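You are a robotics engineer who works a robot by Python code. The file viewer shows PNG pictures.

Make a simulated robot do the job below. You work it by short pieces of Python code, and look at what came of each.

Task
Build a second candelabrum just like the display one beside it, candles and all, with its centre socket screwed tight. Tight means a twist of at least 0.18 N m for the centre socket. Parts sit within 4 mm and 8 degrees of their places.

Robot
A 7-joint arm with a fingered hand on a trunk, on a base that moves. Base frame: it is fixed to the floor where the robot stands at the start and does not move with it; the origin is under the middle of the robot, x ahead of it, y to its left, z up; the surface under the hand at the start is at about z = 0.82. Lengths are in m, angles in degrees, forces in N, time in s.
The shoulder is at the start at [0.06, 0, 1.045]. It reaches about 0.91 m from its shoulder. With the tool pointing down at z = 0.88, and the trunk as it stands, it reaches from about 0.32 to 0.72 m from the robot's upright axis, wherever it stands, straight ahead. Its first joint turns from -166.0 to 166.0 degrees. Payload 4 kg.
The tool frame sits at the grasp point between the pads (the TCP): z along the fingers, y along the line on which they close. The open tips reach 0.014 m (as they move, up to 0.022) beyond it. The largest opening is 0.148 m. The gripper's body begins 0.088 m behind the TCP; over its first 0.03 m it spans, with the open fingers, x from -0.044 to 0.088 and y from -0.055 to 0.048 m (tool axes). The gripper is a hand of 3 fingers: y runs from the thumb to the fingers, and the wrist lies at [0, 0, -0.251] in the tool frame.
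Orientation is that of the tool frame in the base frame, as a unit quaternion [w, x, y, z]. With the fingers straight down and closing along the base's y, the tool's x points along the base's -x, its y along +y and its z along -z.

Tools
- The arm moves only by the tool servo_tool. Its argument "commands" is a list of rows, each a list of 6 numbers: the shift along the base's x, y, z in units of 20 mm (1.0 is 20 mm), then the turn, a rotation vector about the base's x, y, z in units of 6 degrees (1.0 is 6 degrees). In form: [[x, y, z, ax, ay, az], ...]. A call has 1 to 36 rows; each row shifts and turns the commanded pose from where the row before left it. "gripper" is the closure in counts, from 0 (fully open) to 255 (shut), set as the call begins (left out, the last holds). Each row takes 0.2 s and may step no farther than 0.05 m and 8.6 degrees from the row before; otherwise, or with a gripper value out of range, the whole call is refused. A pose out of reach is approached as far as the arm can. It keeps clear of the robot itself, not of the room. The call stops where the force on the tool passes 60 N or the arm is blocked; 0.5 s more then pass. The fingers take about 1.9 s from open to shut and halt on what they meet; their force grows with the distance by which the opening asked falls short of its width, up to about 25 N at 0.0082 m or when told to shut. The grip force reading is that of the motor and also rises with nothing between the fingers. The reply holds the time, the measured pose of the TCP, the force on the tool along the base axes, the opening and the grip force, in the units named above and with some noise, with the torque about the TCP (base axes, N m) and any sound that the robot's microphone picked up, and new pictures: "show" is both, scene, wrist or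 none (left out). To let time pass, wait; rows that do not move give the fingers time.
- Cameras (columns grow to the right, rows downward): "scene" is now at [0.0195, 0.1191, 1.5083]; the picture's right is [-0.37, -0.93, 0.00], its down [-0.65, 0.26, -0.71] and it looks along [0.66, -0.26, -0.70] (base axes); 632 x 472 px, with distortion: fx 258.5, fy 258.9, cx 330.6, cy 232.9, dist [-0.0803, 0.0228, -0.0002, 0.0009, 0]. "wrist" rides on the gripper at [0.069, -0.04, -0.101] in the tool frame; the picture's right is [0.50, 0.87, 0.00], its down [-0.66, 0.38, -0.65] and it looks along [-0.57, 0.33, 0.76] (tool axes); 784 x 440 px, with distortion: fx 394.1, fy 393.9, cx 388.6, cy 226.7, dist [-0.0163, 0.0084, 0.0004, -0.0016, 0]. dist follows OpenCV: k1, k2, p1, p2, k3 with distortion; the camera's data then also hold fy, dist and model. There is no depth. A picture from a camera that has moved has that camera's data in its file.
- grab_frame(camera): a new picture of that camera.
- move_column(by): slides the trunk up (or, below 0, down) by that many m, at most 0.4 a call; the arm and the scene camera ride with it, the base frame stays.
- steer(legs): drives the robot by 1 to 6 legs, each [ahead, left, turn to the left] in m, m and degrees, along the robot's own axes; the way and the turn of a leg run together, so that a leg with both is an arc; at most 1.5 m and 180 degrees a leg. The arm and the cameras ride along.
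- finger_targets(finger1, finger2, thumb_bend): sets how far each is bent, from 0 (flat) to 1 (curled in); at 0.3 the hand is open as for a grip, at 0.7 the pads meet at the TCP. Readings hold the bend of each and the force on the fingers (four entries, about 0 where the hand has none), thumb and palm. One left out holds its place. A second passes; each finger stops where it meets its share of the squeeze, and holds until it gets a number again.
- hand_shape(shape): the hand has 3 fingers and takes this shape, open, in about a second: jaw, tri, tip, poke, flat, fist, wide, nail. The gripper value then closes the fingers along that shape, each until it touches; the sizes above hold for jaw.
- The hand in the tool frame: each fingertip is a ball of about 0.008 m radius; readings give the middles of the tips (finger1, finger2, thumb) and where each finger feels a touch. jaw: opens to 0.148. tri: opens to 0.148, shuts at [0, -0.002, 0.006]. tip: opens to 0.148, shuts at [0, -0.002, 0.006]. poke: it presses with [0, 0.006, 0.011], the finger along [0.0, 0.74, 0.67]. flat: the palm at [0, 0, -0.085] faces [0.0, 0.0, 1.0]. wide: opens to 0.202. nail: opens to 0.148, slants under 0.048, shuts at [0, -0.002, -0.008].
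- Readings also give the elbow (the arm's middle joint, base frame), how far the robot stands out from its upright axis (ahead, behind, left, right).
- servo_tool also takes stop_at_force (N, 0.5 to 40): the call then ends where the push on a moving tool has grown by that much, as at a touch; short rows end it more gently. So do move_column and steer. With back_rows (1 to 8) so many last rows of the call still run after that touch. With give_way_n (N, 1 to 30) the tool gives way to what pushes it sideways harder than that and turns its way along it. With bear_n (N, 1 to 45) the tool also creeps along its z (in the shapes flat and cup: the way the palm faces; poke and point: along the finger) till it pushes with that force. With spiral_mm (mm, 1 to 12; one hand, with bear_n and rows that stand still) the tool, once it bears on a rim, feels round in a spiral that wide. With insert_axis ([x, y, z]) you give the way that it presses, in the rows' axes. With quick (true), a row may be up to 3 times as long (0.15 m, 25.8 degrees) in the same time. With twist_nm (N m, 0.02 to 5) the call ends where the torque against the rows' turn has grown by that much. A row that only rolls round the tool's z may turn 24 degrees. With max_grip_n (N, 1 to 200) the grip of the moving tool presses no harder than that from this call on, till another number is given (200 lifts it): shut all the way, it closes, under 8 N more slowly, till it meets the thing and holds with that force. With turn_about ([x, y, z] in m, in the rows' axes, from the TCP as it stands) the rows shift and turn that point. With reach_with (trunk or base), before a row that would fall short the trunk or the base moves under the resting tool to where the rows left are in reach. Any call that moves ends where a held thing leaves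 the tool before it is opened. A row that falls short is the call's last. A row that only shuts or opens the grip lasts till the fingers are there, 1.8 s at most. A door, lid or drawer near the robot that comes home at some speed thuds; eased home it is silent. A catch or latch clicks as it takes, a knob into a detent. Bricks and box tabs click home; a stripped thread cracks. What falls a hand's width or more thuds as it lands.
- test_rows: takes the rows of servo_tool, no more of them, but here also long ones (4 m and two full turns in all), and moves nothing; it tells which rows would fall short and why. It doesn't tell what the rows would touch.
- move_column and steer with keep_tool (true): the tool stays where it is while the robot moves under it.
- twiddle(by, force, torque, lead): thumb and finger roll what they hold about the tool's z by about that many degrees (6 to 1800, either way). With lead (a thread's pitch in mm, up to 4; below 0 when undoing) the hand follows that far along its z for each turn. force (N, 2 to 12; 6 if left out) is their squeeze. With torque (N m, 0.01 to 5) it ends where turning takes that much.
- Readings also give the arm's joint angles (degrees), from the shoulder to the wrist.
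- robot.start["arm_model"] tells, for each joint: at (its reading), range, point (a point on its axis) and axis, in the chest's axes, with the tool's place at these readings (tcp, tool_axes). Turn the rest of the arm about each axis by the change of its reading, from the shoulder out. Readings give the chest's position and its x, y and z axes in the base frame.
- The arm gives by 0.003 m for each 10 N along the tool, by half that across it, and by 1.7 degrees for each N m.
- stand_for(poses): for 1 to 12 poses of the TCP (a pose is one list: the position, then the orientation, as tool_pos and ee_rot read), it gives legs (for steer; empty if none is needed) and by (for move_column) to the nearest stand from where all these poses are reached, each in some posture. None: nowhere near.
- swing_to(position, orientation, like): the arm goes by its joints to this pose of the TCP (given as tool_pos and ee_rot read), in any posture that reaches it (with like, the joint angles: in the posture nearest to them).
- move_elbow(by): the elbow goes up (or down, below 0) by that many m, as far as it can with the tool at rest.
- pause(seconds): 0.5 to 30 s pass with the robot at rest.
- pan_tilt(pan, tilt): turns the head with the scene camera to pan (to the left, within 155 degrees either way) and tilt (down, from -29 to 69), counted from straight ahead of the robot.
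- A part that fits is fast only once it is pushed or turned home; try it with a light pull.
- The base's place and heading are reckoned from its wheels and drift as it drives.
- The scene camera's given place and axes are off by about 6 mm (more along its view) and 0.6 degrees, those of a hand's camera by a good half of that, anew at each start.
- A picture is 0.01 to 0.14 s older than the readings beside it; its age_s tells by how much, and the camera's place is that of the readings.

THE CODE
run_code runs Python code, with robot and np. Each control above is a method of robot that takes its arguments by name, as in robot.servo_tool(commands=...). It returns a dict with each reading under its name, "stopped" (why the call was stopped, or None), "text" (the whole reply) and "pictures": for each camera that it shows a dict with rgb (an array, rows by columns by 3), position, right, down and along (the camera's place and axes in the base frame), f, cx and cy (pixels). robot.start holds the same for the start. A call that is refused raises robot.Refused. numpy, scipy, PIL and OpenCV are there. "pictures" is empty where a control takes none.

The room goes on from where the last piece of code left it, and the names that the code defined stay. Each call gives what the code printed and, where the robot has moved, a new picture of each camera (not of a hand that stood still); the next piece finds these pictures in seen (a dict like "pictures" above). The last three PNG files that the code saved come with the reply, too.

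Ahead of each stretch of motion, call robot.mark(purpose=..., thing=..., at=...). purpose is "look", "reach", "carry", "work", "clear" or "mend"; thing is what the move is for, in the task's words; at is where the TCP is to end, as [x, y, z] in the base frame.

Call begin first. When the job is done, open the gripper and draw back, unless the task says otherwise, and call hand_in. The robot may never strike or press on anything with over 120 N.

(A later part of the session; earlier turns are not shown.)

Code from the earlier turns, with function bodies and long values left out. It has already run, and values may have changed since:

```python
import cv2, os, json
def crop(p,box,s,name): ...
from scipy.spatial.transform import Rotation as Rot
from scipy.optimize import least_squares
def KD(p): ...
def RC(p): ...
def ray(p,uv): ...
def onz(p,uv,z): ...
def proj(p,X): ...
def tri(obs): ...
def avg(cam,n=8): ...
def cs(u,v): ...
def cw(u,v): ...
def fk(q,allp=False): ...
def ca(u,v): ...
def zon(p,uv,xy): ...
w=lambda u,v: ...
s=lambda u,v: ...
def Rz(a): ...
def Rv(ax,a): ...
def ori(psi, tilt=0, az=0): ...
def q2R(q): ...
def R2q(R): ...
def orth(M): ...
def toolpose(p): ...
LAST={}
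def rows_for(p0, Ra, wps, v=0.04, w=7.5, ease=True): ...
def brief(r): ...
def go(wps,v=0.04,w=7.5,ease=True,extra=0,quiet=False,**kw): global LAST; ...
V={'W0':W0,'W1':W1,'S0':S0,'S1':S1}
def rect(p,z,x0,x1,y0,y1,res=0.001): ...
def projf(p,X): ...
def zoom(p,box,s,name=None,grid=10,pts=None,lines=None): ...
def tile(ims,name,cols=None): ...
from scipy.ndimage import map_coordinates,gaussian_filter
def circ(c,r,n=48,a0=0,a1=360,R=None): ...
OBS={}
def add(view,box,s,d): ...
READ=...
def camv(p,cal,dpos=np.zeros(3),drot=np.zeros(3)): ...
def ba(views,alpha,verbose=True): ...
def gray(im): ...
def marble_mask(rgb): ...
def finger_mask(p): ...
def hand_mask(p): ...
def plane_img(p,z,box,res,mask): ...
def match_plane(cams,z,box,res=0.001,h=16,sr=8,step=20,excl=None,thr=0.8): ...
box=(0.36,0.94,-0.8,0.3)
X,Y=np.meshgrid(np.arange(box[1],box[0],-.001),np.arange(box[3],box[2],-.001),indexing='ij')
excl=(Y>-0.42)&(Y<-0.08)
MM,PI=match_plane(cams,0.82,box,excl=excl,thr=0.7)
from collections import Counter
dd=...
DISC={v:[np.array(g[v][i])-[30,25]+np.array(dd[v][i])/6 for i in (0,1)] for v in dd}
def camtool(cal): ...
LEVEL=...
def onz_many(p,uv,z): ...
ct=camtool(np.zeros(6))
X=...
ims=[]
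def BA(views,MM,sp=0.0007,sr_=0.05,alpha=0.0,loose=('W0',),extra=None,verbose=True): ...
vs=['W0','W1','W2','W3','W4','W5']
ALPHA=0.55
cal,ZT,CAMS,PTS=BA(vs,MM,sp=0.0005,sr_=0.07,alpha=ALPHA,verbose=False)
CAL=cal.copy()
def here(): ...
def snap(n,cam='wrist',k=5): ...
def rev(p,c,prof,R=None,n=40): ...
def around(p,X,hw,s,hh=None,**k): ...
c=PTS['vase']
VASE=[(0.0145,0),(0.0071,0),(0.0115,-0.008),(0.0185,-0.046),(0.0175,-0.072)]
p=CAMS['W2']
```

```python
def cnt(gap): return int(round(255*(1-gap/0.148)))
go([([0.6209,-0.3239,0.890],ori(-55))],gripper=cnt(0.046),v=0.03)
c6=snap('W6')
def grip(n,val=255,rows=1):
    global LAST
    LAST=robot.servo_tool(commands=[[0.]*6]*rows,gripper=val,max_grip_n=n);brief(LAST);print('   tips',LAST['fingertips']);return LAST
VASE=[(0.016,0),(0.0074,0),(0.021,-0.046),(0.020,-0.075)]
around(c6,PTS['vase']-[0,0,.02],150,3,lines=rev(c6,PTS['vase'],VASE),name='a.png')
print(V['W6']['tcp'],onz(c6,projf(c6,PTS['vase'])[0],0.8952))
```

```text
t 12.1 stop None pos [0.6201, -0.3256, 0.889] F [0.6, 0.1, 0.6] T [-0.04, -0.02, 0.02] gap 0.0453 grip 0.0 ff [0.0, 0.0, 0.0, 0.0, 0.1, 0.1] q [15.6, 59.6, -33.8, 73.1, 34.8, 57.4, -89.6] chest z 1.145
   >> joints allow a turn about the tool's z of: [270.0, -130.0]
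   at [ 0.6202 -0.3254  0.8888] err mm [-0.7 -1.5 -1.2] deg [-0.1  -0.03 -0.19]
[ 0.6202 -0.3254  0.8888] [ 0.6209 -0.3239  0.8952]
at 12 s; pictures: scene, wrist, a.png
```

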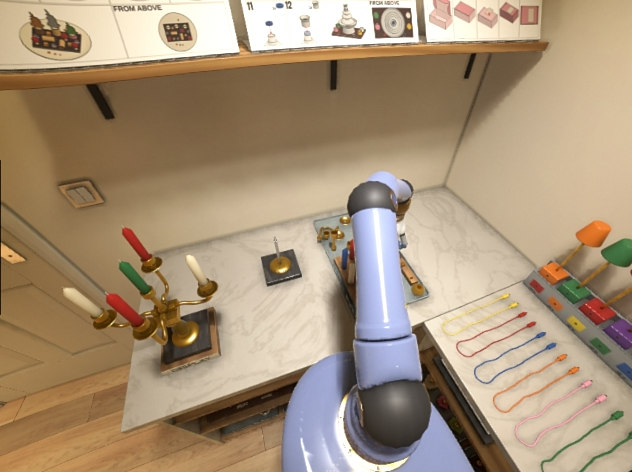

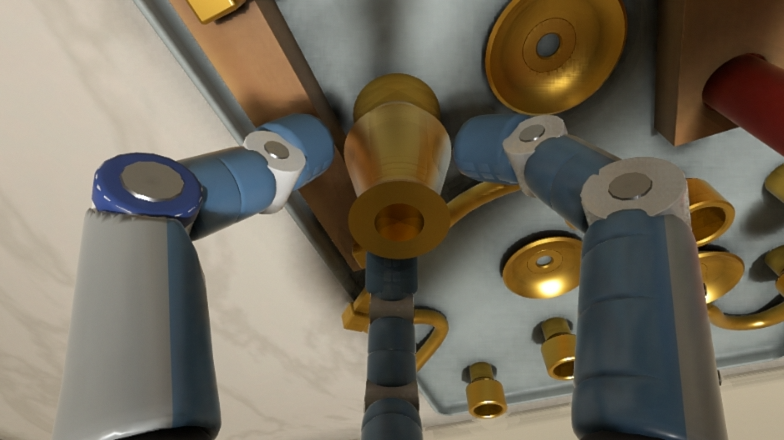

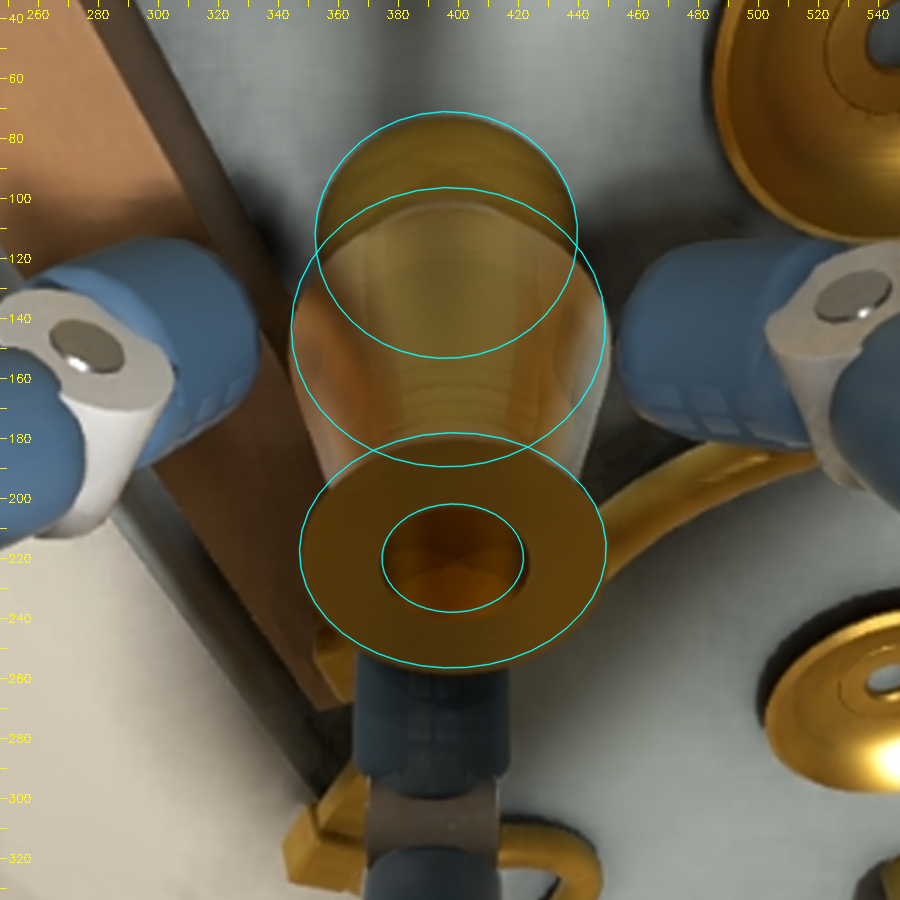

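```python
go([([0.6212,-0.3239,0.8895],ori(-55))])
grip(20)
c7=snap('W7')
robot.mark(purpose="carry",thing="vase-shaped stem piece",at=[0.725,0.067,0.913])
go([([0.6212,-0.3239,0.93],ori(-55))],v=0.02)
c8=snap('W8');print(LAST['fingertips'])
tile([zoom(c7,(290,50,500,290),3),zoom(c8,(290,50,500,290),3)],'a.png')
```

```text
t 12.5 stop None pos [0.6218, -0.3222, 0.8907] F [-0.2, 0.2, 0.3] T [0.01, 0.01, -0.01] gap 0.0453 grip 0.1 ff [0.1, 0.0, 0.1, 0.0, 0.0, 0.0] q [15.3, 59.5, -33.8, 73.2, 34.8, 57.4, -89.4] chest z 1.1451
   >> joints allow a turn about the tool's z of: [270.0, -130.0]
   at [ 0.6212 -0.3223  0.89  ] err mm [0.  1.6 0.5] deg [ 0.1  -0.03 -0.23]
t 13.8 stop None pos [0.6219, -0.3224, 0.8909] F [0.5, 0.1, -0.3] T [-0.03, 0.0, 0.02] gap 0.0228 grip 13.7 ff [3.8, 4.5, 0.0, 0.0, 4.4, 0.1] q [15.4, 59.5, -33.8, 73.2, 34.8, 57.5, -89.4] chest z 1.1451
   >> mean force: [-0.12, -0.14, 0.31]
   >> touch: [[0.011, 0.0076, 0.0086], [-0.014, 0.0056, 0.0083], [-0.0016, -0.0141, 0.0068]]
   >> joints allow a turn about the tool's z of: [270.0, -130.0]
   tips [[0.0161, 0.0087, 0.0057], [-0.0173, 0.0109, 0.0062], [0.0001, -0.0209, 0.0059]]
t 15.0 stop None pos [0.6216, -0.3238, 0.9302] F [0.0, 0.8, -3.3] T [0.03, 0.02, 0.01] gap 0.0221 grip 20.0 ff [14.9, 17.1, 0.1, 0.0, 17.8, 0.0] q [15.1, 55.7, -34.7, 72.7, 32.5, 61.3, -88.7] chest z 1.1451
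   >> touch: [[0.0104, 0.0072, 0.0063], [-0.0122, 0.007, 0.0066], [-0.0008, -0.014, 0.0063]]
   >> joints allow a turn about the tool's z of: [270.0, -130.0]
   at [ 0.6218 -0.3238  0.9299] err mm [ 0.6  0.1 -0.1] deg [-0.03  0.02  0.4 ]
[[0.0146, 0.0085, 0.0054], [-0.0165, 0.0098, 0.0065], [-0.0002, -0.0179, 0.0068]]
at 15 s; pictures: scene, wrist, a.png
```

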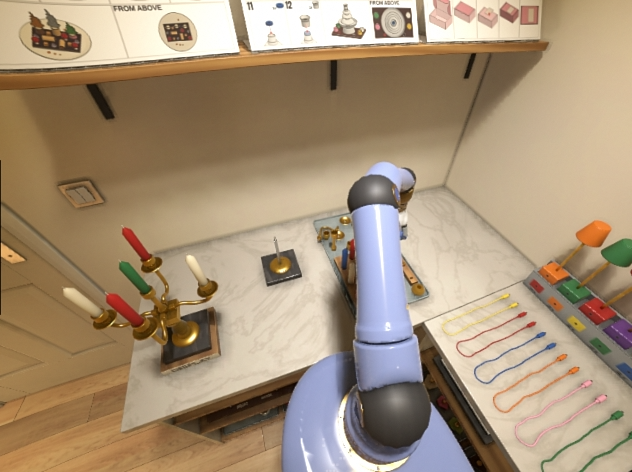

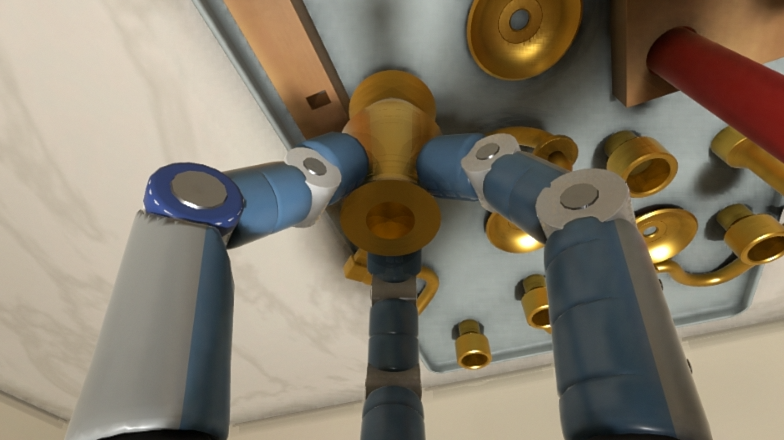

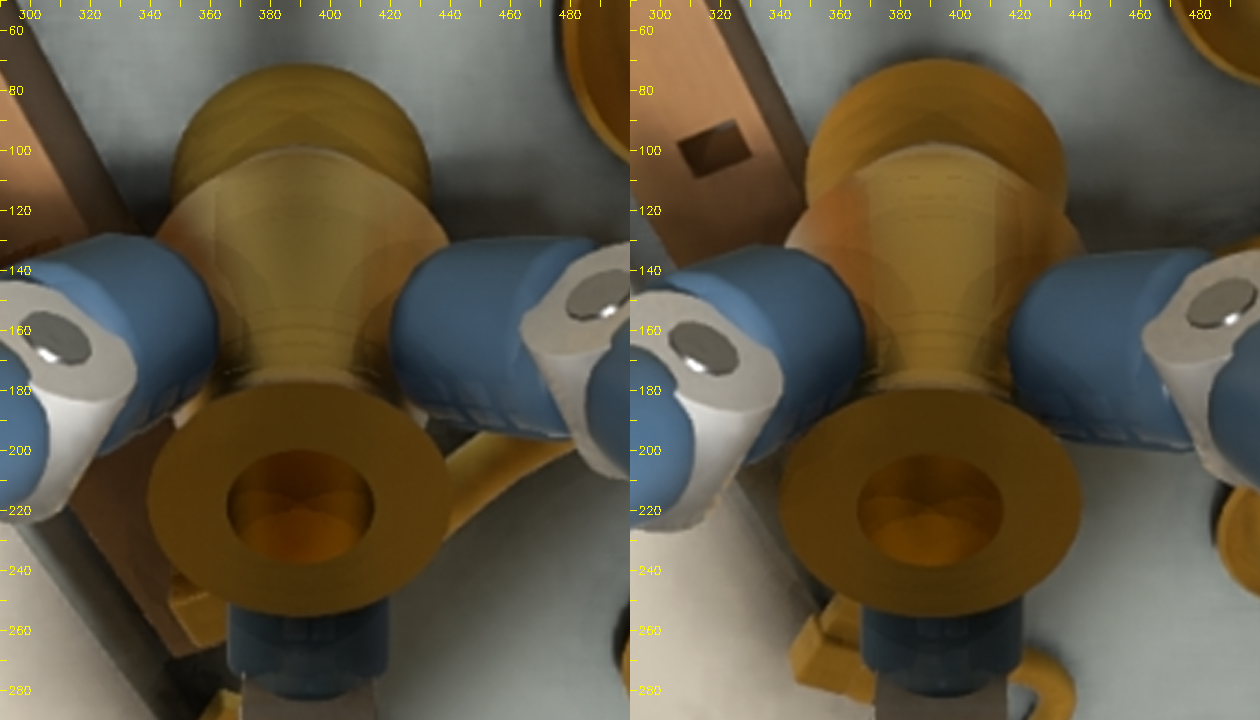

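```python
def rows_for(p0,Ra,wps,v=0.04,w=7.5,ease=True,blend=0.035):
    P=[np.array(p0,float)]+[np.array(a,float) for a,b in wps];Rs=[Ra]+[b for a,b in wps];n=len(wps)
    rv=[Rot.from_matrix(Rs[i+1]@Rs[i].T).as_rotvec() for i in range(n)]
    Ls=[max(np.linalg.norm(P[i+1]-P[i]),1e-9) for i in range(n)]
    def pose(i,t): return P[i]+t*(P[i+1]-P[i]),Rot.from_rotvec(rv[i]*t).as_matrix()@Rs[i]
    def mix(a,b,t): return a[0]+t*(b[0]-a[0]),Rot.from_rotvec(Rot.from_matrix(b[1]@a[1].T).as_rotvec()*t).as_matrix()@a[1]
    D=[]
    for i in range(n):
        t0=min(0.4,blend/Ls[i]) if i>0 else 0;t1=1-min(0.4,blend/Ls[i]) if i<n-1 else 1
        D+=[pose(i,t) for t in np.linspace(t0,t1,20)]
        if i<n-1:
            a=pose(i,t1);b=pose(i,1);c=pose(i+1,min(0.4,blend/Ls[i+1]))
            D+=[mix(mix(a,b,t),mix(b,c,t),t) for t in np.linspace(0,1,14)[1:-1]]
    ds=[max(np.linalg.norm(b[0]-a[0])/v,np.degrees(Rot.from_matrix(b[1]@a[1].T).magnitude())/w,1e-9) for a,b in zip(D[:-1],D[1:])]
    S=np.r_[0,np.cumsum(ds)];tot=S[-1]
    if tot<=1 and not(ease and tot>0.5): st=[1.]
    elif ease: st=[.5]+[1.]*max(0,int(np.ceil(tot-1-1e-6)))+[.5]
    else: st=[1.]*int(np.ceil(tot-1e-6))
    out=[];pp,Rp=P[0],Rs[0]
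    for s_ in np.cumsum(st)/np.sum(st)*tot:
        k=min(np.searchsorted(S,s_,side='right')-1,len(ds)-1);p,R=mix(D[k],D[k+1],min(1,(s_-S[k])/ds[k]))
        out.append(list((p-pp)/0.02)+list(np.degrees(Rot.from_matrix(R@Rp.T).as_rotvec())/6));pp,Rp=p,R
    return [[float(x) for x in r] for r in out]
HIST=[]
def go(wps,v=0.04,w=7.5,ease=True,extra=0,quiet=False,blend=0.035,**kw):
    global LAST
    p,R=here(); rows=rows_for(p,R,wps,v,w,ease,blend)+[[0.]*6]*extra
    while rows:
        r=robot.servo_tool(commands=rows[:36],**kw); rows=rows[36:]
        if r['stopped']: break
    LAST=r; p2,R2=here(); HIST.append(dict(p0=p,R0=R,tgt=wps[-1],p=p2,R=R2,r={k:x for k,x in r.items() if k!='pictures'},cam=toolpose(robot.grab_frame(camera='wrist')['pictures']['wrist'])))
    if not quiet:
        brief(r); print('   at',p2,'err mm',((p2-wps[-1][0])*1000).round(1),'deg',np.degrees(Rot.from_matrix(R2@wps[-1][1].T).as_rotvec()).round(2))
    return r
def brief(r):
    print('t',r['time_s'],'stop',r['stopped'],'F',r['force'],'T',r['wrist_torque'],'gap',r['finger_gap'],'grip',r['grip_force'],'ff',[r['finger forces'][i] for i in (0,1,4,5)],'q',[int(x) for x in r['joint angles']],'ch',r['chest position'][2])
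    std=('time_s','tool_pos','ee_rot','force:','wrist_torque','finger_gap','grip_force','shape','bend','finger forces','fingertips','joint angles','elbow','trunk travel','robot x','stands out','chest','head pan','joints allow')
    for l in r['text'].split('\n'):
        if not l.startswith(std): print('   >>',l)
go([([0.625,-0.315,1.045],ori(-48)),([0.66,-0.06,1.085],ori(-5))])
c9=snap('W9');snap('S9','scene')
zoom(c9,(300,0,784,440),2.2,'a.png',lines=[projf(c9,[[0.725,0.067,0.843],[0.725,0.067,0.987]])])
```

```text
t 17.7 stop None F [-0.2, 0.3, -2.9] T [0.0, -0.01, 0.02] gap 0.0219 grip 20.3 ff [14.4, 18.2, 19.1, 0.1] q [-11, 32, -27, 80, 15, 70, -102] ch 1.145
   >> touch: [[0.0099, 0.0065, 0.0063], [-0.0141, 0.0059, 0.0068], [-0.0015, -0.014, 0.0066]]
   at [ 0.6588 -0.0599  1.0852] err mm [-1.2  0.1  0.2] deg [ 0.33  0.09 -0.17]
at 18 s; pictures: scene, wrist, a.png
```

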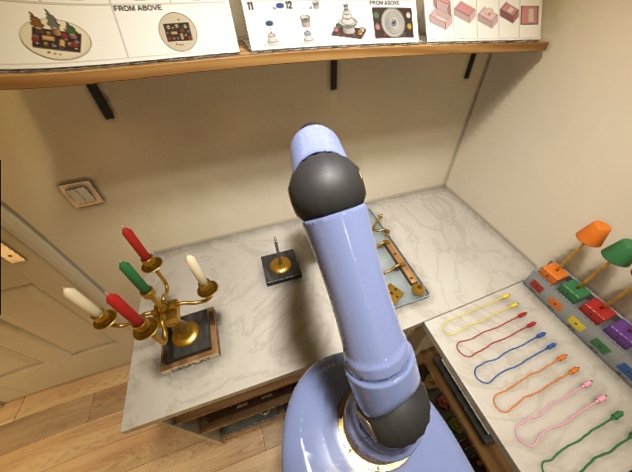

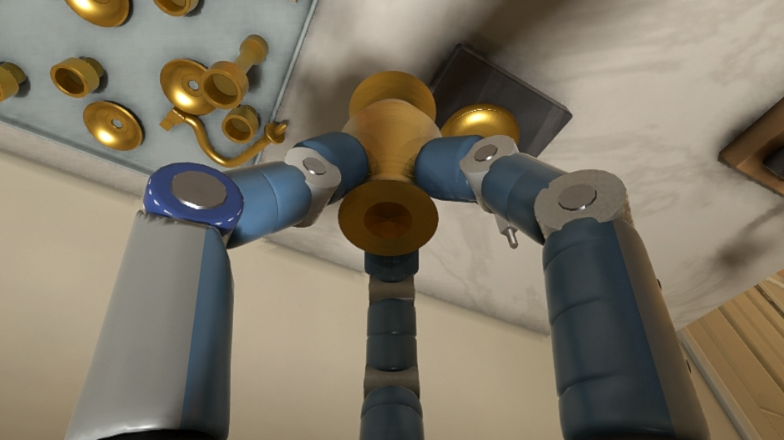

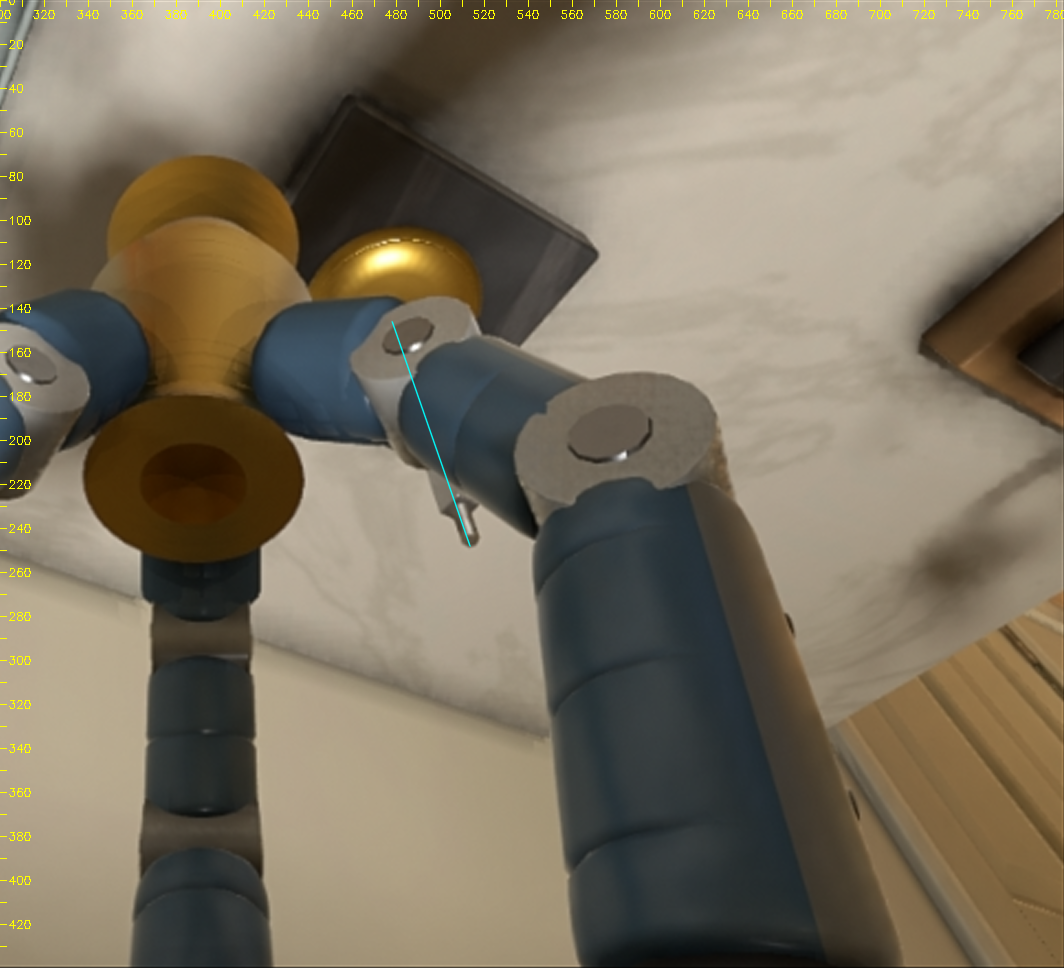

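```python
go([([0.72,0.022,1.08],ori(-5))])
c10=snap('W10')
tile([around(c9,[0.725,0.067,0.98],25,10,grid=5),around(c10,[0.725,0.067,0.98],25,10,grid=5)],'a.png')
zoom(c10,(330,0,600,270),4,'b.png')
```

```text
t 19.0 stop None F [0.6, -0.5, -2.3] T [0.01, -0.03, -0.03] gap 0.0219 grip 20.2 ff [14.0, 17.9, 19.0, 0.0] q [-16, 43, -27, 62, 18, 77, -92] ch 1.1445
   >> touch: [[0.0097, 0.0053, 0.006], [-0.0139, 0.0061, 0.0066], [-0.0016, -0.0141, 0.0068]]
   at [0.7202 0.0205 1.0794] err mm [ 0.2 -1.5 -0.6] deg [-0.29  0.04 -0.23]
at 19 s; pictures: scene, wrist, a.png, b.png
```

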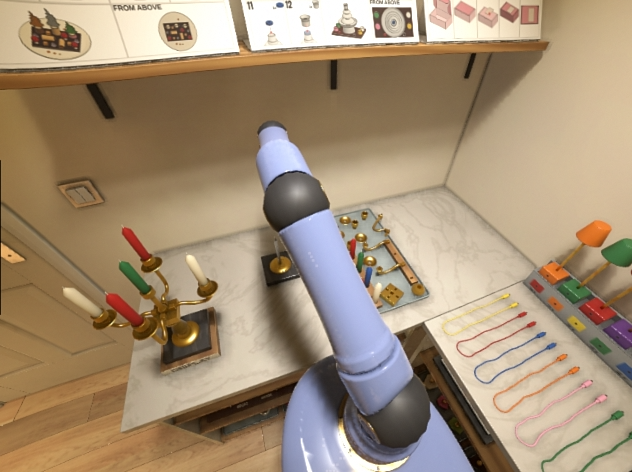

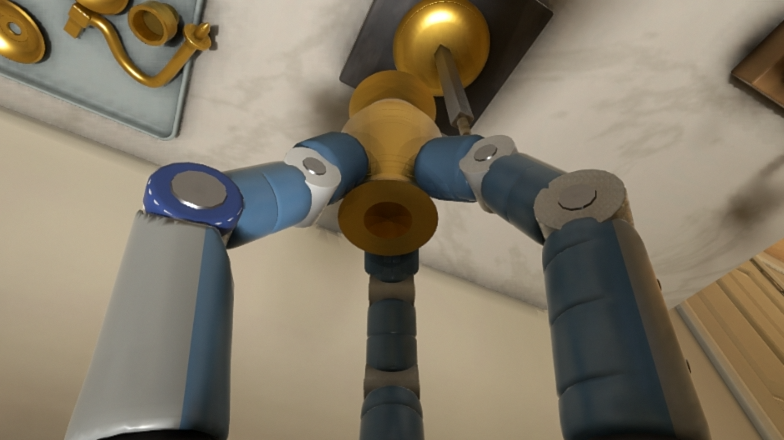

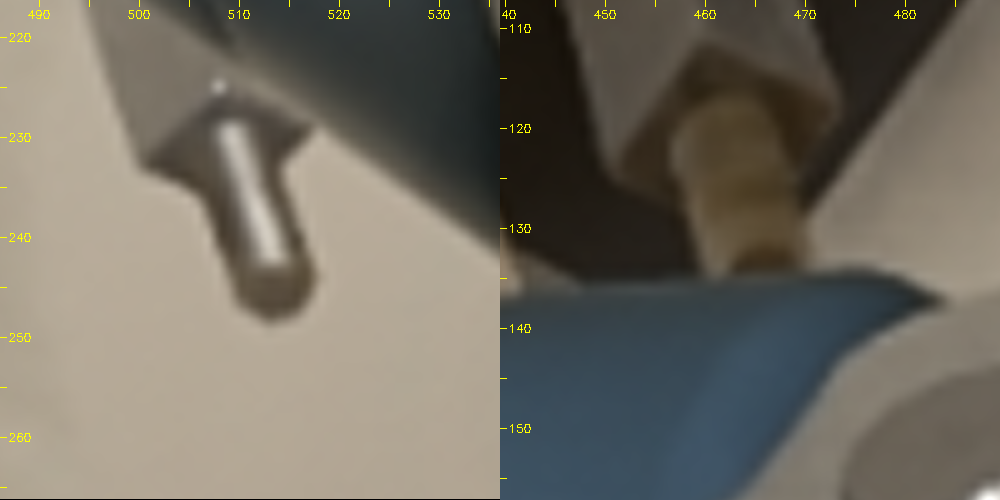

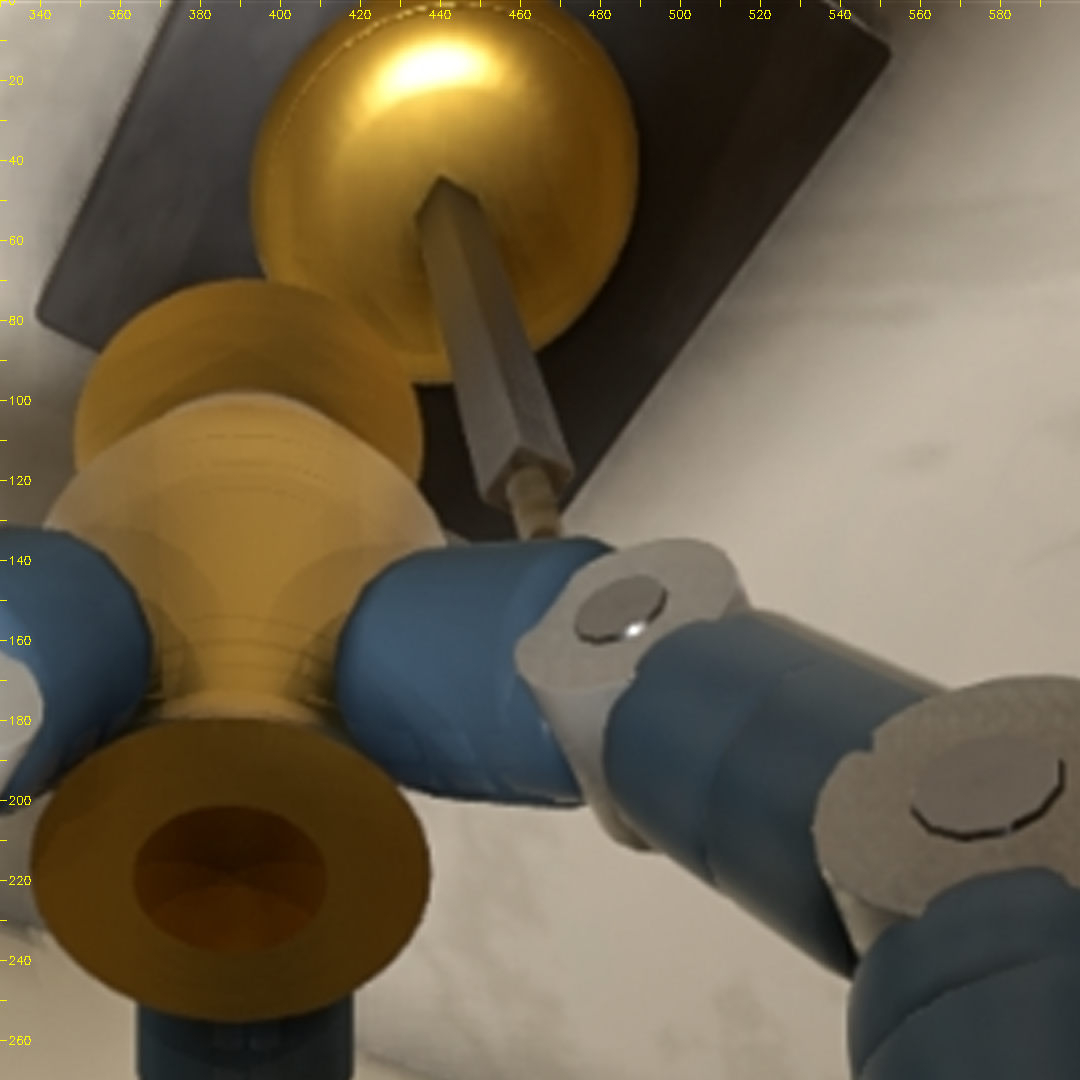

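```python
zoom(V['W9'],(0,0,320,180),4,'a.png');zoom(V['W10'],(0,0,240,150),5,'b.png')
```

```text
at 19 s; pictures: a.png, b.png
```

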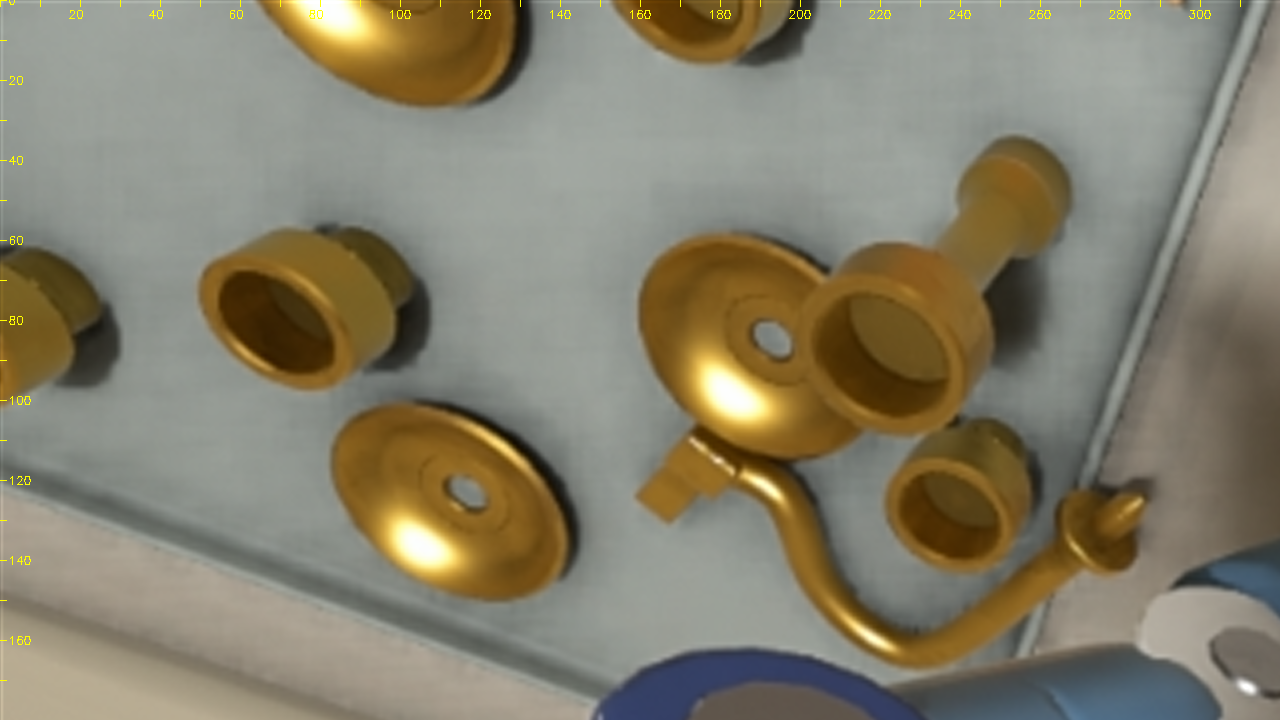

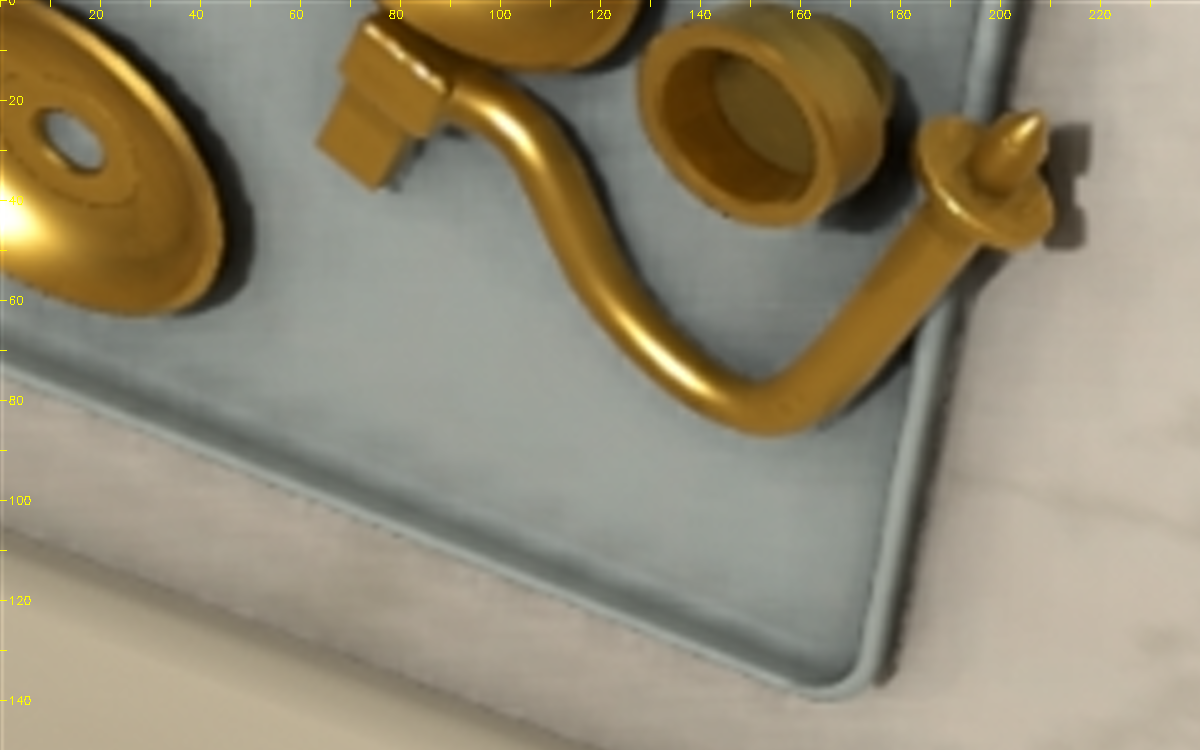

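```python
add('W9',(0,0),4,dict(pan2=(771,339),pan1=(467,492),cup2=(276,321),cup3=(951,514),csock=(881,354),tipL=(1143,494),tenL1=(637,496),tenL2=(669,522)))
add('W10',(0,0),5,dict(pan1=(74,141),cup3=(738,124),tipL=(1036,112),tenL1=(316,145),tenL2=(374,190)))
add('W9',(0,0),1,dict(rodN=(508,225),rodL=(500,232.7),rodR=(517.6,229),baseC=(300+598/2.2,255/2.2),rodtip=(513.5,245)))
add('W10',(0,0),1,dict(rodN=(460.2,111.5),rodL=(450.3,124.5),rodR=(473.6,118),baseC=(330+891/4,53/4)))
add('W2',(0,0),1,dict(rodL=(428,419.8),rodR=(436.6,419.7),baseC=(390+529/6,295+246/6),rodtip=(433.2,430.3)))
LEVEL.append(['rodN','rodL','rodR'])
def hand_mask(p):
    tips=np.array(p['tips'] or [[0.0708,0.0411,0.0068],[-0.0709,0.0411,0.0055],[0,-0.0822,0.0063]])
    q=camtool(CAL);m=np.zeros(p['rgb'].shape[:2],np.uint8);uv=projf(q,tips);s=np.linalg.norm(tips[0,:2])/0.082
    kl=np.array([195,192])+(np.array([85,180])-[195,192])*min(1,max(0,(s-0.2)/0.45))
    for i,(knee,foot) in {0:((782-kl[0],kl[1]),(650,470)),2:(tuple(kl),(135,470)),1:((391,400),(391,470))}.items():
        wd=(120,185) if i!=1 else (68,76);P_=[uv[i]-[0,8],knee,foot]
        for a,b,t in zip(P_[:-1],P_[1:],wd): cv2.line(m,tuple(np.int32(a)),tuple(np.int32(b)),1,t)
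    return m>0
excl2=excl|((np.abs(X-0.725)<0.09)&(np.abs(Y-0.067)<0.09))
vs=['W0','W1','W2','W3','W4','W5','W9','W10']
for v in ('W6','W8'): pass
MM,PI=match_plane({v:CAMS[v] for v in vs},ZT,box,excl=excl2,thr=0.75)
print(Counter(tuple(sorted(o)) for o in MM))
cal,ZT,C_,PTS=BA(vs,MM,sp=0.0005,sr_=0.07,alpha=ALPHA);CAMS.update(C_);CAL=cal.copy()
for k in ['rodN','rodL','rodR','rodtip','baseC','tipL','tenL1','tenL2','vase','hub','ball','pan1','cup3']: print(k,PTS[k])
```

```text
Traceback (most recent call last):
  File "code28", line 16, in <module>
    excl2=excl|((np.abs(X-0.725)<0.09)&(np.abs(Y-0.067)<0.09))
                ~~~~~~~~~~~~~~~~~~~~~~^^~~~~~~~~~~~~~~~~~~~~~
ValueError: operands could not be broadcast together with shapes (3,) (580,1100)
at 19 s; pictures: none, as the robot has not moved
```

```python
PBOX=(0.36,0.94,-0.8,0.3)
GX,GY=np.meshgrid(np.arange(PBOX[1],PBOX[0],-.001),np.arange(PBOX[3],PBOX[2],-.001),indexing='ij')
EXCL=((GY>-0.42)&(GY<-0.08))|((np.abs(GX-0.725)<0.09)&(np.abs(GY-0.067)<0.09))
vs=['W0','W1','W2','W3','W4','W5','W9','W10']
MM,PI=match_plane({v:CAMS[v] for v in vs},ZT,PBOX,excl=EXCL,thr=0.75)
print(Counter(tuple(sorted(o)) for o in MM))
cal,ZT,C_,PTS=BA(vs,MM,sp=0.0005,sr_=0.07,alpha=ALPHA);CAMS.update(C_);CAL=cal.copy()
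for k in ['rodN','rodL','rodR','rodtip','baseC','tipL','tenL1','tenL2','vase','hub','ball','pan1','cup3']: print(k,PTS[k])
```

```text
Counter({('W0', 'W1', 'W2'): 48, ('W4', 'W5'): 18, ('W1', 'W2'): 14, ('W0', 'W1', 'W10', 'W2'): 9, ('W0', 'W1', 'W2', 'W9'): 8, ('W0', 'W3'): 7, ('W0', 'W1', 'W2', 'W3'): 7, ('W3', 'W4'): 5, ('W1', 'W2', 'W3'): 4, ('W0', 'W10', 'W3'): 2, ('W0', 'W9'): 2, ('W3', 'W4', 'W5'): 1, ('W3', 'W5'): 1, ('W10', 'W9'): 1, ('W0', 'W2'): 1})
cost 119.5 rms [0.89, 0.42, 0.75, 0.23, 0.65] zt 0.8169 +- 0.0026
 cal mm [-0.842  -0.3239 -0.0572] deg [ 0.2364 -0.2448 -0.0579] sd [0.6146 0.4693 2.4978] [0.051  0.0509 0.072 ]
  W0 dp [ 1.39 -0.59  0.23] [ 0.001  0.016 -0.049] read-cam [ 0.1 -0.9  1.2]
  W1 dp [ 0.13  0.17 -0.08] [ 0.003 -0.002  0.077] read-cam [1.4 1.1 0.3]
  W2 dp [-0.36  0.24  0.78] [-0.031  0.086  0.001] read-cam [ 0.8 -1.2  0.1]
  W3 dp [ 0.56  0.07 -0.06] [-0.013 -0.033  0.086] read-cam [-0.  -2.1  0.6]
  W4 dp [-0.43 -0.26 -0.4 ] [ 0.063  0.016 -0.048] read-cam [ 0.6  0.4 -0.2]
  W5 dp [ 0.43  0.18 -0.47] [-0.057 -0.106 -0.034] read-cam [ 2.2  1.1 -0.7]
  W9 dp [-0.27 -0.47  0.3 ] [-0.015 -0.046  0.002] read-cam [-0.1  0.2 -0.5]
  W10 dp [-0.07  0.05 -0.2 ] [-0.045  0.027 -0.055] read-cam [-1.4  0.3  0.6]
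rodN [0.7187 0.0615 0.9713]
rodL [0.7277 0.0606 0.9711]
rodR [0.7188 0.0703 0.9713]
rodtip [0.7234 0.0655 0.9861]
baseC [0.6625 0.132  0.8371]
tipL [ 0.7811 -0.1112  0.8452]
tenL1 [ 0.8442 -0.2252  0.8273]
tenL2 [ 0.849  -0.2177  0.8259]
vase [ 0.6219 -0.3242  0.8944]
hub [ 0.4605 -0.254   0.8417]
ball [ 0.4401 -0.3495  0.8509]
pan1 [ 0.8633 -0.2649  0.8235]
cup3 [ 0.7975 -0.1489  0.8566]
at 19 s; pictures: none, as the robot has not moved
```

```python
def find_edges(p,uv,nrm,sr=3.0,thr=4.0,mode=None):
    im=p['rgb'].astype(np.float32);ts=np.arange(-sr-1,sr+1.01,0.25)
    tg=np.c_[-nrm[:,1],nrm[:,0]];prof=0
    for k in (-0.7,0,0.7):
        P_=uv[:,None]+ts[None,:,None]*nrm[:,None]+k*tg[:,None]
        prof=prof+np.stack([map_coordinates(im[...,c],[P_[...,1],P_[...,0]],order=3,mode='nearest') for c in range(3)],-1)/3
    d=(prof[:,4:]-prof[:,:-4]);tt=ts[2:-2]
    gm=np.linalg.norm(d,axis=2) if mode is None else d@np.array(mode,float)
    gm=gm*np.exp(-0.5*(tt/(1.5*sr))**2)
    k=gm.argmax(1);ok=(k>0)&(k<len(tt)-1)&(gm.max(1)>thr);k=np.clip(k,1,len(tt)-2);i=np.arange(len(k))
    a,b,c=gm[i,k-1],gm[i,k],gm[i,k+1];off=tt[k]+0.25*0.5*(a-c)/np.minimum(a-2*b+c,-1e-6)
    ok&=(uv[:,0]>2)&(uv[:,0]<p['rgb'].shape[1]-3)&(uv[:,1]>2)&(uv[:,1]<p['rgb'].shape[0]-3)
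    return uv+off[:,None]*nrm,ok
def edge_fit(model,x0,prior=None,srs=(4,2.5,1.5),thr=4.0,sig=0.3,scale=1e-3,show=True):
    # model(x) -> list of (camera, 3D polyline[, mode]); fits x to image edges
    x=np.array(x0,float)
    for sr in srs:
        E=[]
        for it in model(x):
            p,Lw=it[:2];uv=projf(p,Lw);t=np.gradient(uv,axis=0);t/=np.linalg.norm(t,axis=1)[:,None]+1e-12;n=np.c_[t[:,1],-t[:,0]]
            e,ok=find_edges(p,uv,n,sr,thr,it[2] if len(it)>2 else None);E.append((e,ok,n))
        def f(x):
            r=[(((projf(it[0],it[1])-e)*n).sum(1))[ok]/sig for it,(e,ok,n) in zip(model(x),E)]
            if prior: r.append(prior(x))
            return np.concatenate(r)
        s=least_squares(f,x,loss='cauchy',f_scale=1.5,x_scale=scale);x=s.x
    sd=np.sqrt(np.diag(np.linalg.pinv(s.jac.T@s.jac)))
    if show: print('  fit n',len(s.fun),'med px',round(float(np.median(np.abs(s.fun))*sig),2),'x',x,'sd*1e3',(sd*1e3).round(2))
    return x
def intool(v):
    q=camtool(CAL);q['rgb']=V[v]['rgb'];return q
def facing(p,c,r,half,n=30,R=None,away=False):
    d=p['position']-np.array(c);d=d if R is None else R.T@d
    a=np.degrees(np.arctan2(d[1],d[0]))+(180 if away else 0);return circ(c,r,n,a-half,a+half,R)
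def lines_of(model,x,p): return [projf(it[0],it[1]) for it in model(x) if it[0]['rgb'] is p['rgb']]
# vase standing on the tray: radii and height
def m(x):
    out=[]
    for v in ('W4','W5','W6'):
        p=CAMS[v];c=np.r_[x[0:2]+(x[6:8] if v=='W6' else 0),x[2]]
        out+=[(p,circ(c,x[3],40)),(p,circ(c,x[4],24)),(p,facing(p,c-[0,0,x[8]],x[5],60))]
    return out
CAMS['W6']=camv(V['W6'],CAL,V['W6']['tcp']-toolpose(V['W6'])[0])
xv=edge_fit(m,[0.6219,-0.3242,0.8944,0.016,0.0076,0.0195,0,0,0.073],prior=lambda x:x[6:8]/0.001)
def axR(a,b): return Rot.from_rotvec([a,b,0]).as_matrix()
pt=intool('W10')
def m2(x):
    R=axR(x[3],x[4]);return [(pt,circ(x[:3],xv[3],50,R=R)),(pt,circ(x[:3],xv[4],30,R=R)),(pt,facing(pt,x[:3]+R@[0,0,xv[8]],xv[5],85,R=R))]
xh=edge_fit(m2,[0,0,-0.004,0,0],thr=2)
foot=xh[:3]+axR(*xh[3:5])@[0,0,0.0745];print('foot in tool',foot,'tilt',np.degrees(xh[3:5]))
zoom(pt,(320,50,470,270),4,'a.png',lines=lines_of(m2,xh,pt))
```

```text
fit n 283 med px 0.12 x [ 0.6216 -0.324   0.8955  0.016   0.0078  0.0197  0.0003  0.0001  0.076 ] sd*1e3 [0.07 0.03 0.13 0.02 0.02 0.07 0.04 0.03 0.25]
  fit n 91 med px 0.19 x [-0.0016 -0.0008 -0.0054 -0.0084  0.0212] sd*1e3 [0.17 0.07 0.17 0.96 1.93]
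foot in tool [ 0.     -0.0002  0.0691] tilt [-0.4834  1.2159]
at 19 s; pictures: a.png
```

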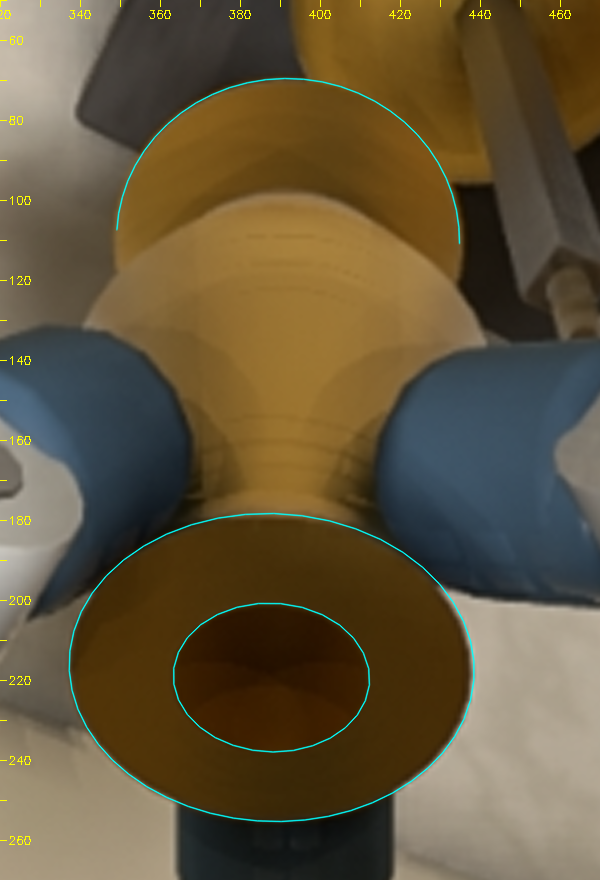

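```python
ROD=np.array([0.7233,0.0655])
print('dome top',zon(CAMS['W10'],(440.5,44),PTS['rodN'][:2]))
Rt=ori(-5)@axR(xh[3],xh[4]).T
def tcp_for(world,local,R): return np.array(world)-R@np.array(local)
go([(tcp_for([*ROD,0.998],foot,Rt),Rt)],v=0.025)
c11=snap('W11')
print('foot at',V['W11']['tcp']+V['W11']['R']@foot)
zoom(c11,(320,0,470,200),5,'a.png',lines=[projf(c11,[[*(ROD+d),0.845],[*(ROD+d),0.971]]) for d in (PTS['rodN'][:2]-ROD,PTS['rodL'][:2]-ROD,PTS['rodR'][:2]-ROD)])
```

```text
dome top (np.float64(0.8447), np.float64(0.0005))
t 20.0 stop None F [0.3, -0.4, -3.2] T [0.02, 0.01, 0.01] gap 0.0219 grip 20.1 ff [13.9, 17.6, 19.1, 0.1] q [-20, 43, -25, 64, 18, 74, -88] ch 1.1445
   >> touch: [[0.01, 0.0058, 0.0061], [-0.0142, 0.0059, 0.0065], [-0.0012, -0.0136, 0.0066]]
   at [0.7204 0.0682 1.0672] err mm [-1.5  1.9  0.1] deg [0.34 0.09 0.36]
foot at [0.7217 0.0678 0.9981]
at 20 s; pictures: scene, wrist, a.png
```

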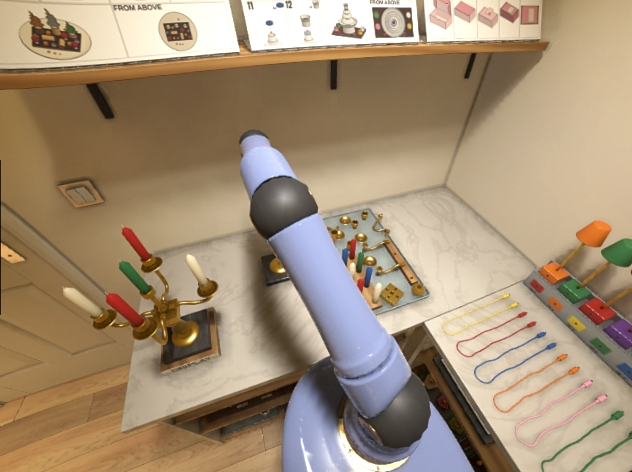

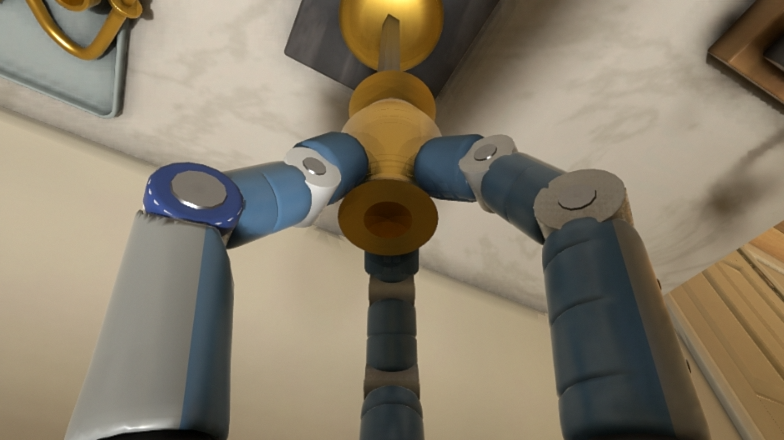

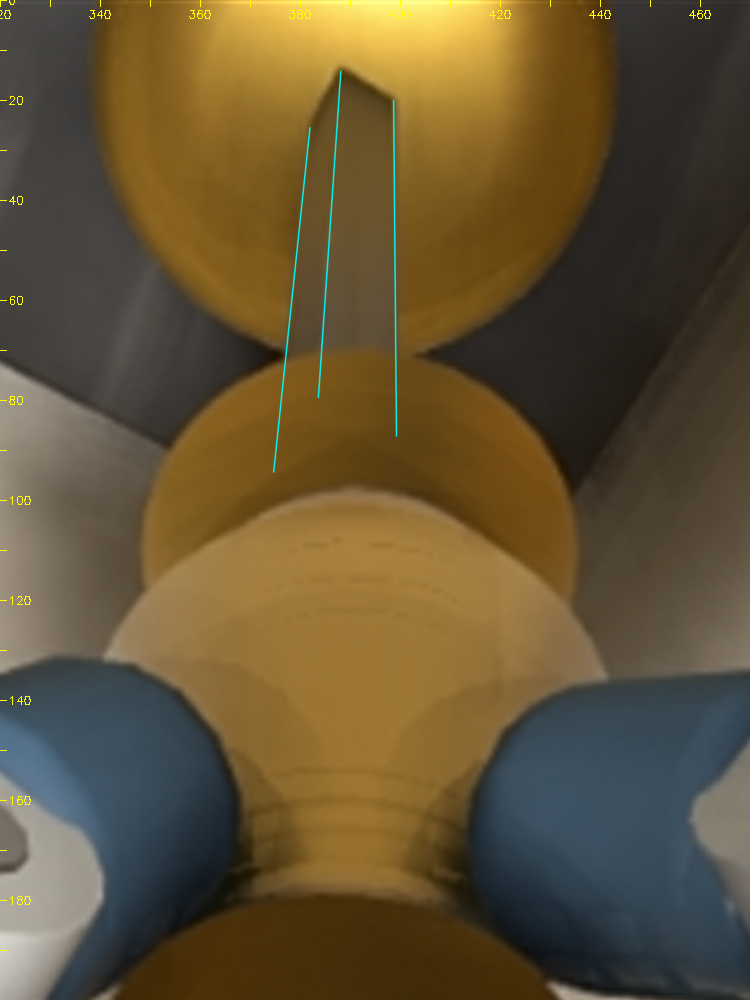

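```python
def where(local):
    p,R=here();return p+R@np.array(local)
go([(tcp_for([*ROD,0.977],foot,Rt),Rt)],v=0.012)
print('foot err',(where(foot)[:2]-ROD)*1e3)
```

```text
t 21.0 stop None F [-0.5, 0.7, -3.5] T [-0.05, 0.02, -0.04] gap 0.0218 grip 20.0 ff [13.6, 17.5, 19.4, 0.1] q [-20, 45, -25, 65, 17, 71, -88] ch 1.1445
   >> touch: [[0.0098, 0.006, 0.0057], [-0.0142, 0.0056, 0.0081], [-0.0009, -0.0145, 0.0066]]
   at [0.7245 0.0655 1.0452] err mm [ 2.6 -0.9 -0.9] deg [-0.25 -0.21 -0.14]
foot err [ 2.8464 -1.151 ]
at 21 s; pictures: scene, wrist
```

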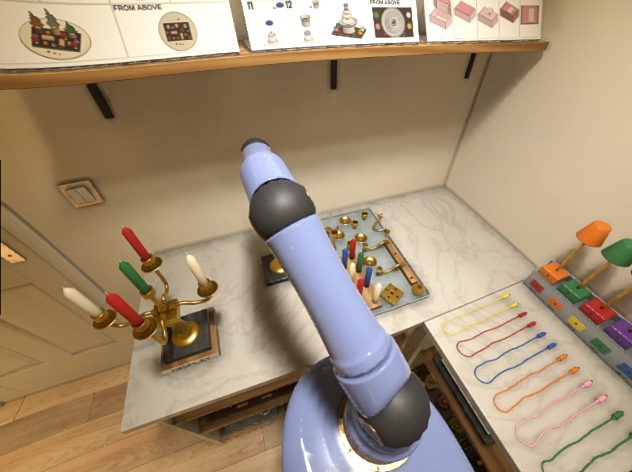

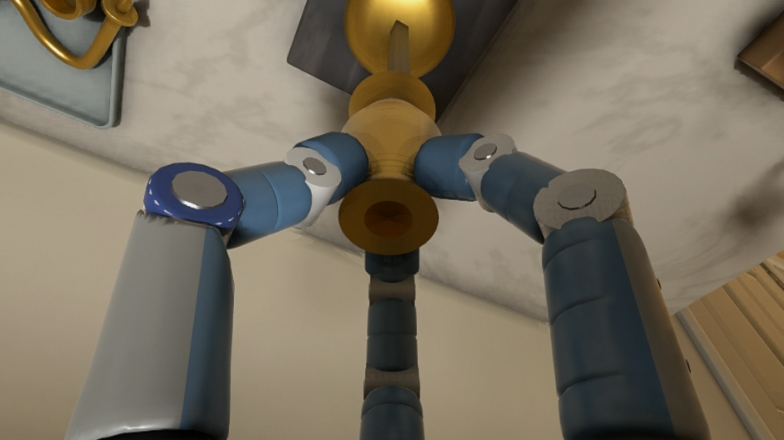

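```python
aim=ROD+[0.0002,-0.0001]
go([(tcp_for([*aim,0.974],foot,Rt),Rt),(tcp_for([*aim,0.958],foot,Rt),Rt)],v=0.004,ease=False,blend=0.001,stop_at_force=4)
print('foot',where(foot),'err',(where(foot)[:2]-ROD)*1e3)
```

```text
t 22.5 stop None F [-0.2, 0.1, -2.4] T [0.0, 0.01, 0.02] gap 0.0219 grip 20.4 ff [13.6, 18.3, 20.0, 0.1] q [-20, 45, -25, 67, 18, 68, -88] ch 1.1445
   >> touch: [[0.0099, 0.0062, 0.0058], [-0.0131, 0.006, 0.0071], [-0.0015, -0.0146, 0.0064]]
   at [0.7227 0.0671 1.0285] err mm [0.6 0.8 1.4] deg [-0.18 -0.24 -0.15]
foot [0.7243 0.066  0.9594] err [1.0393 0.5221]
at 22 s; pictures: scene, wrist
```

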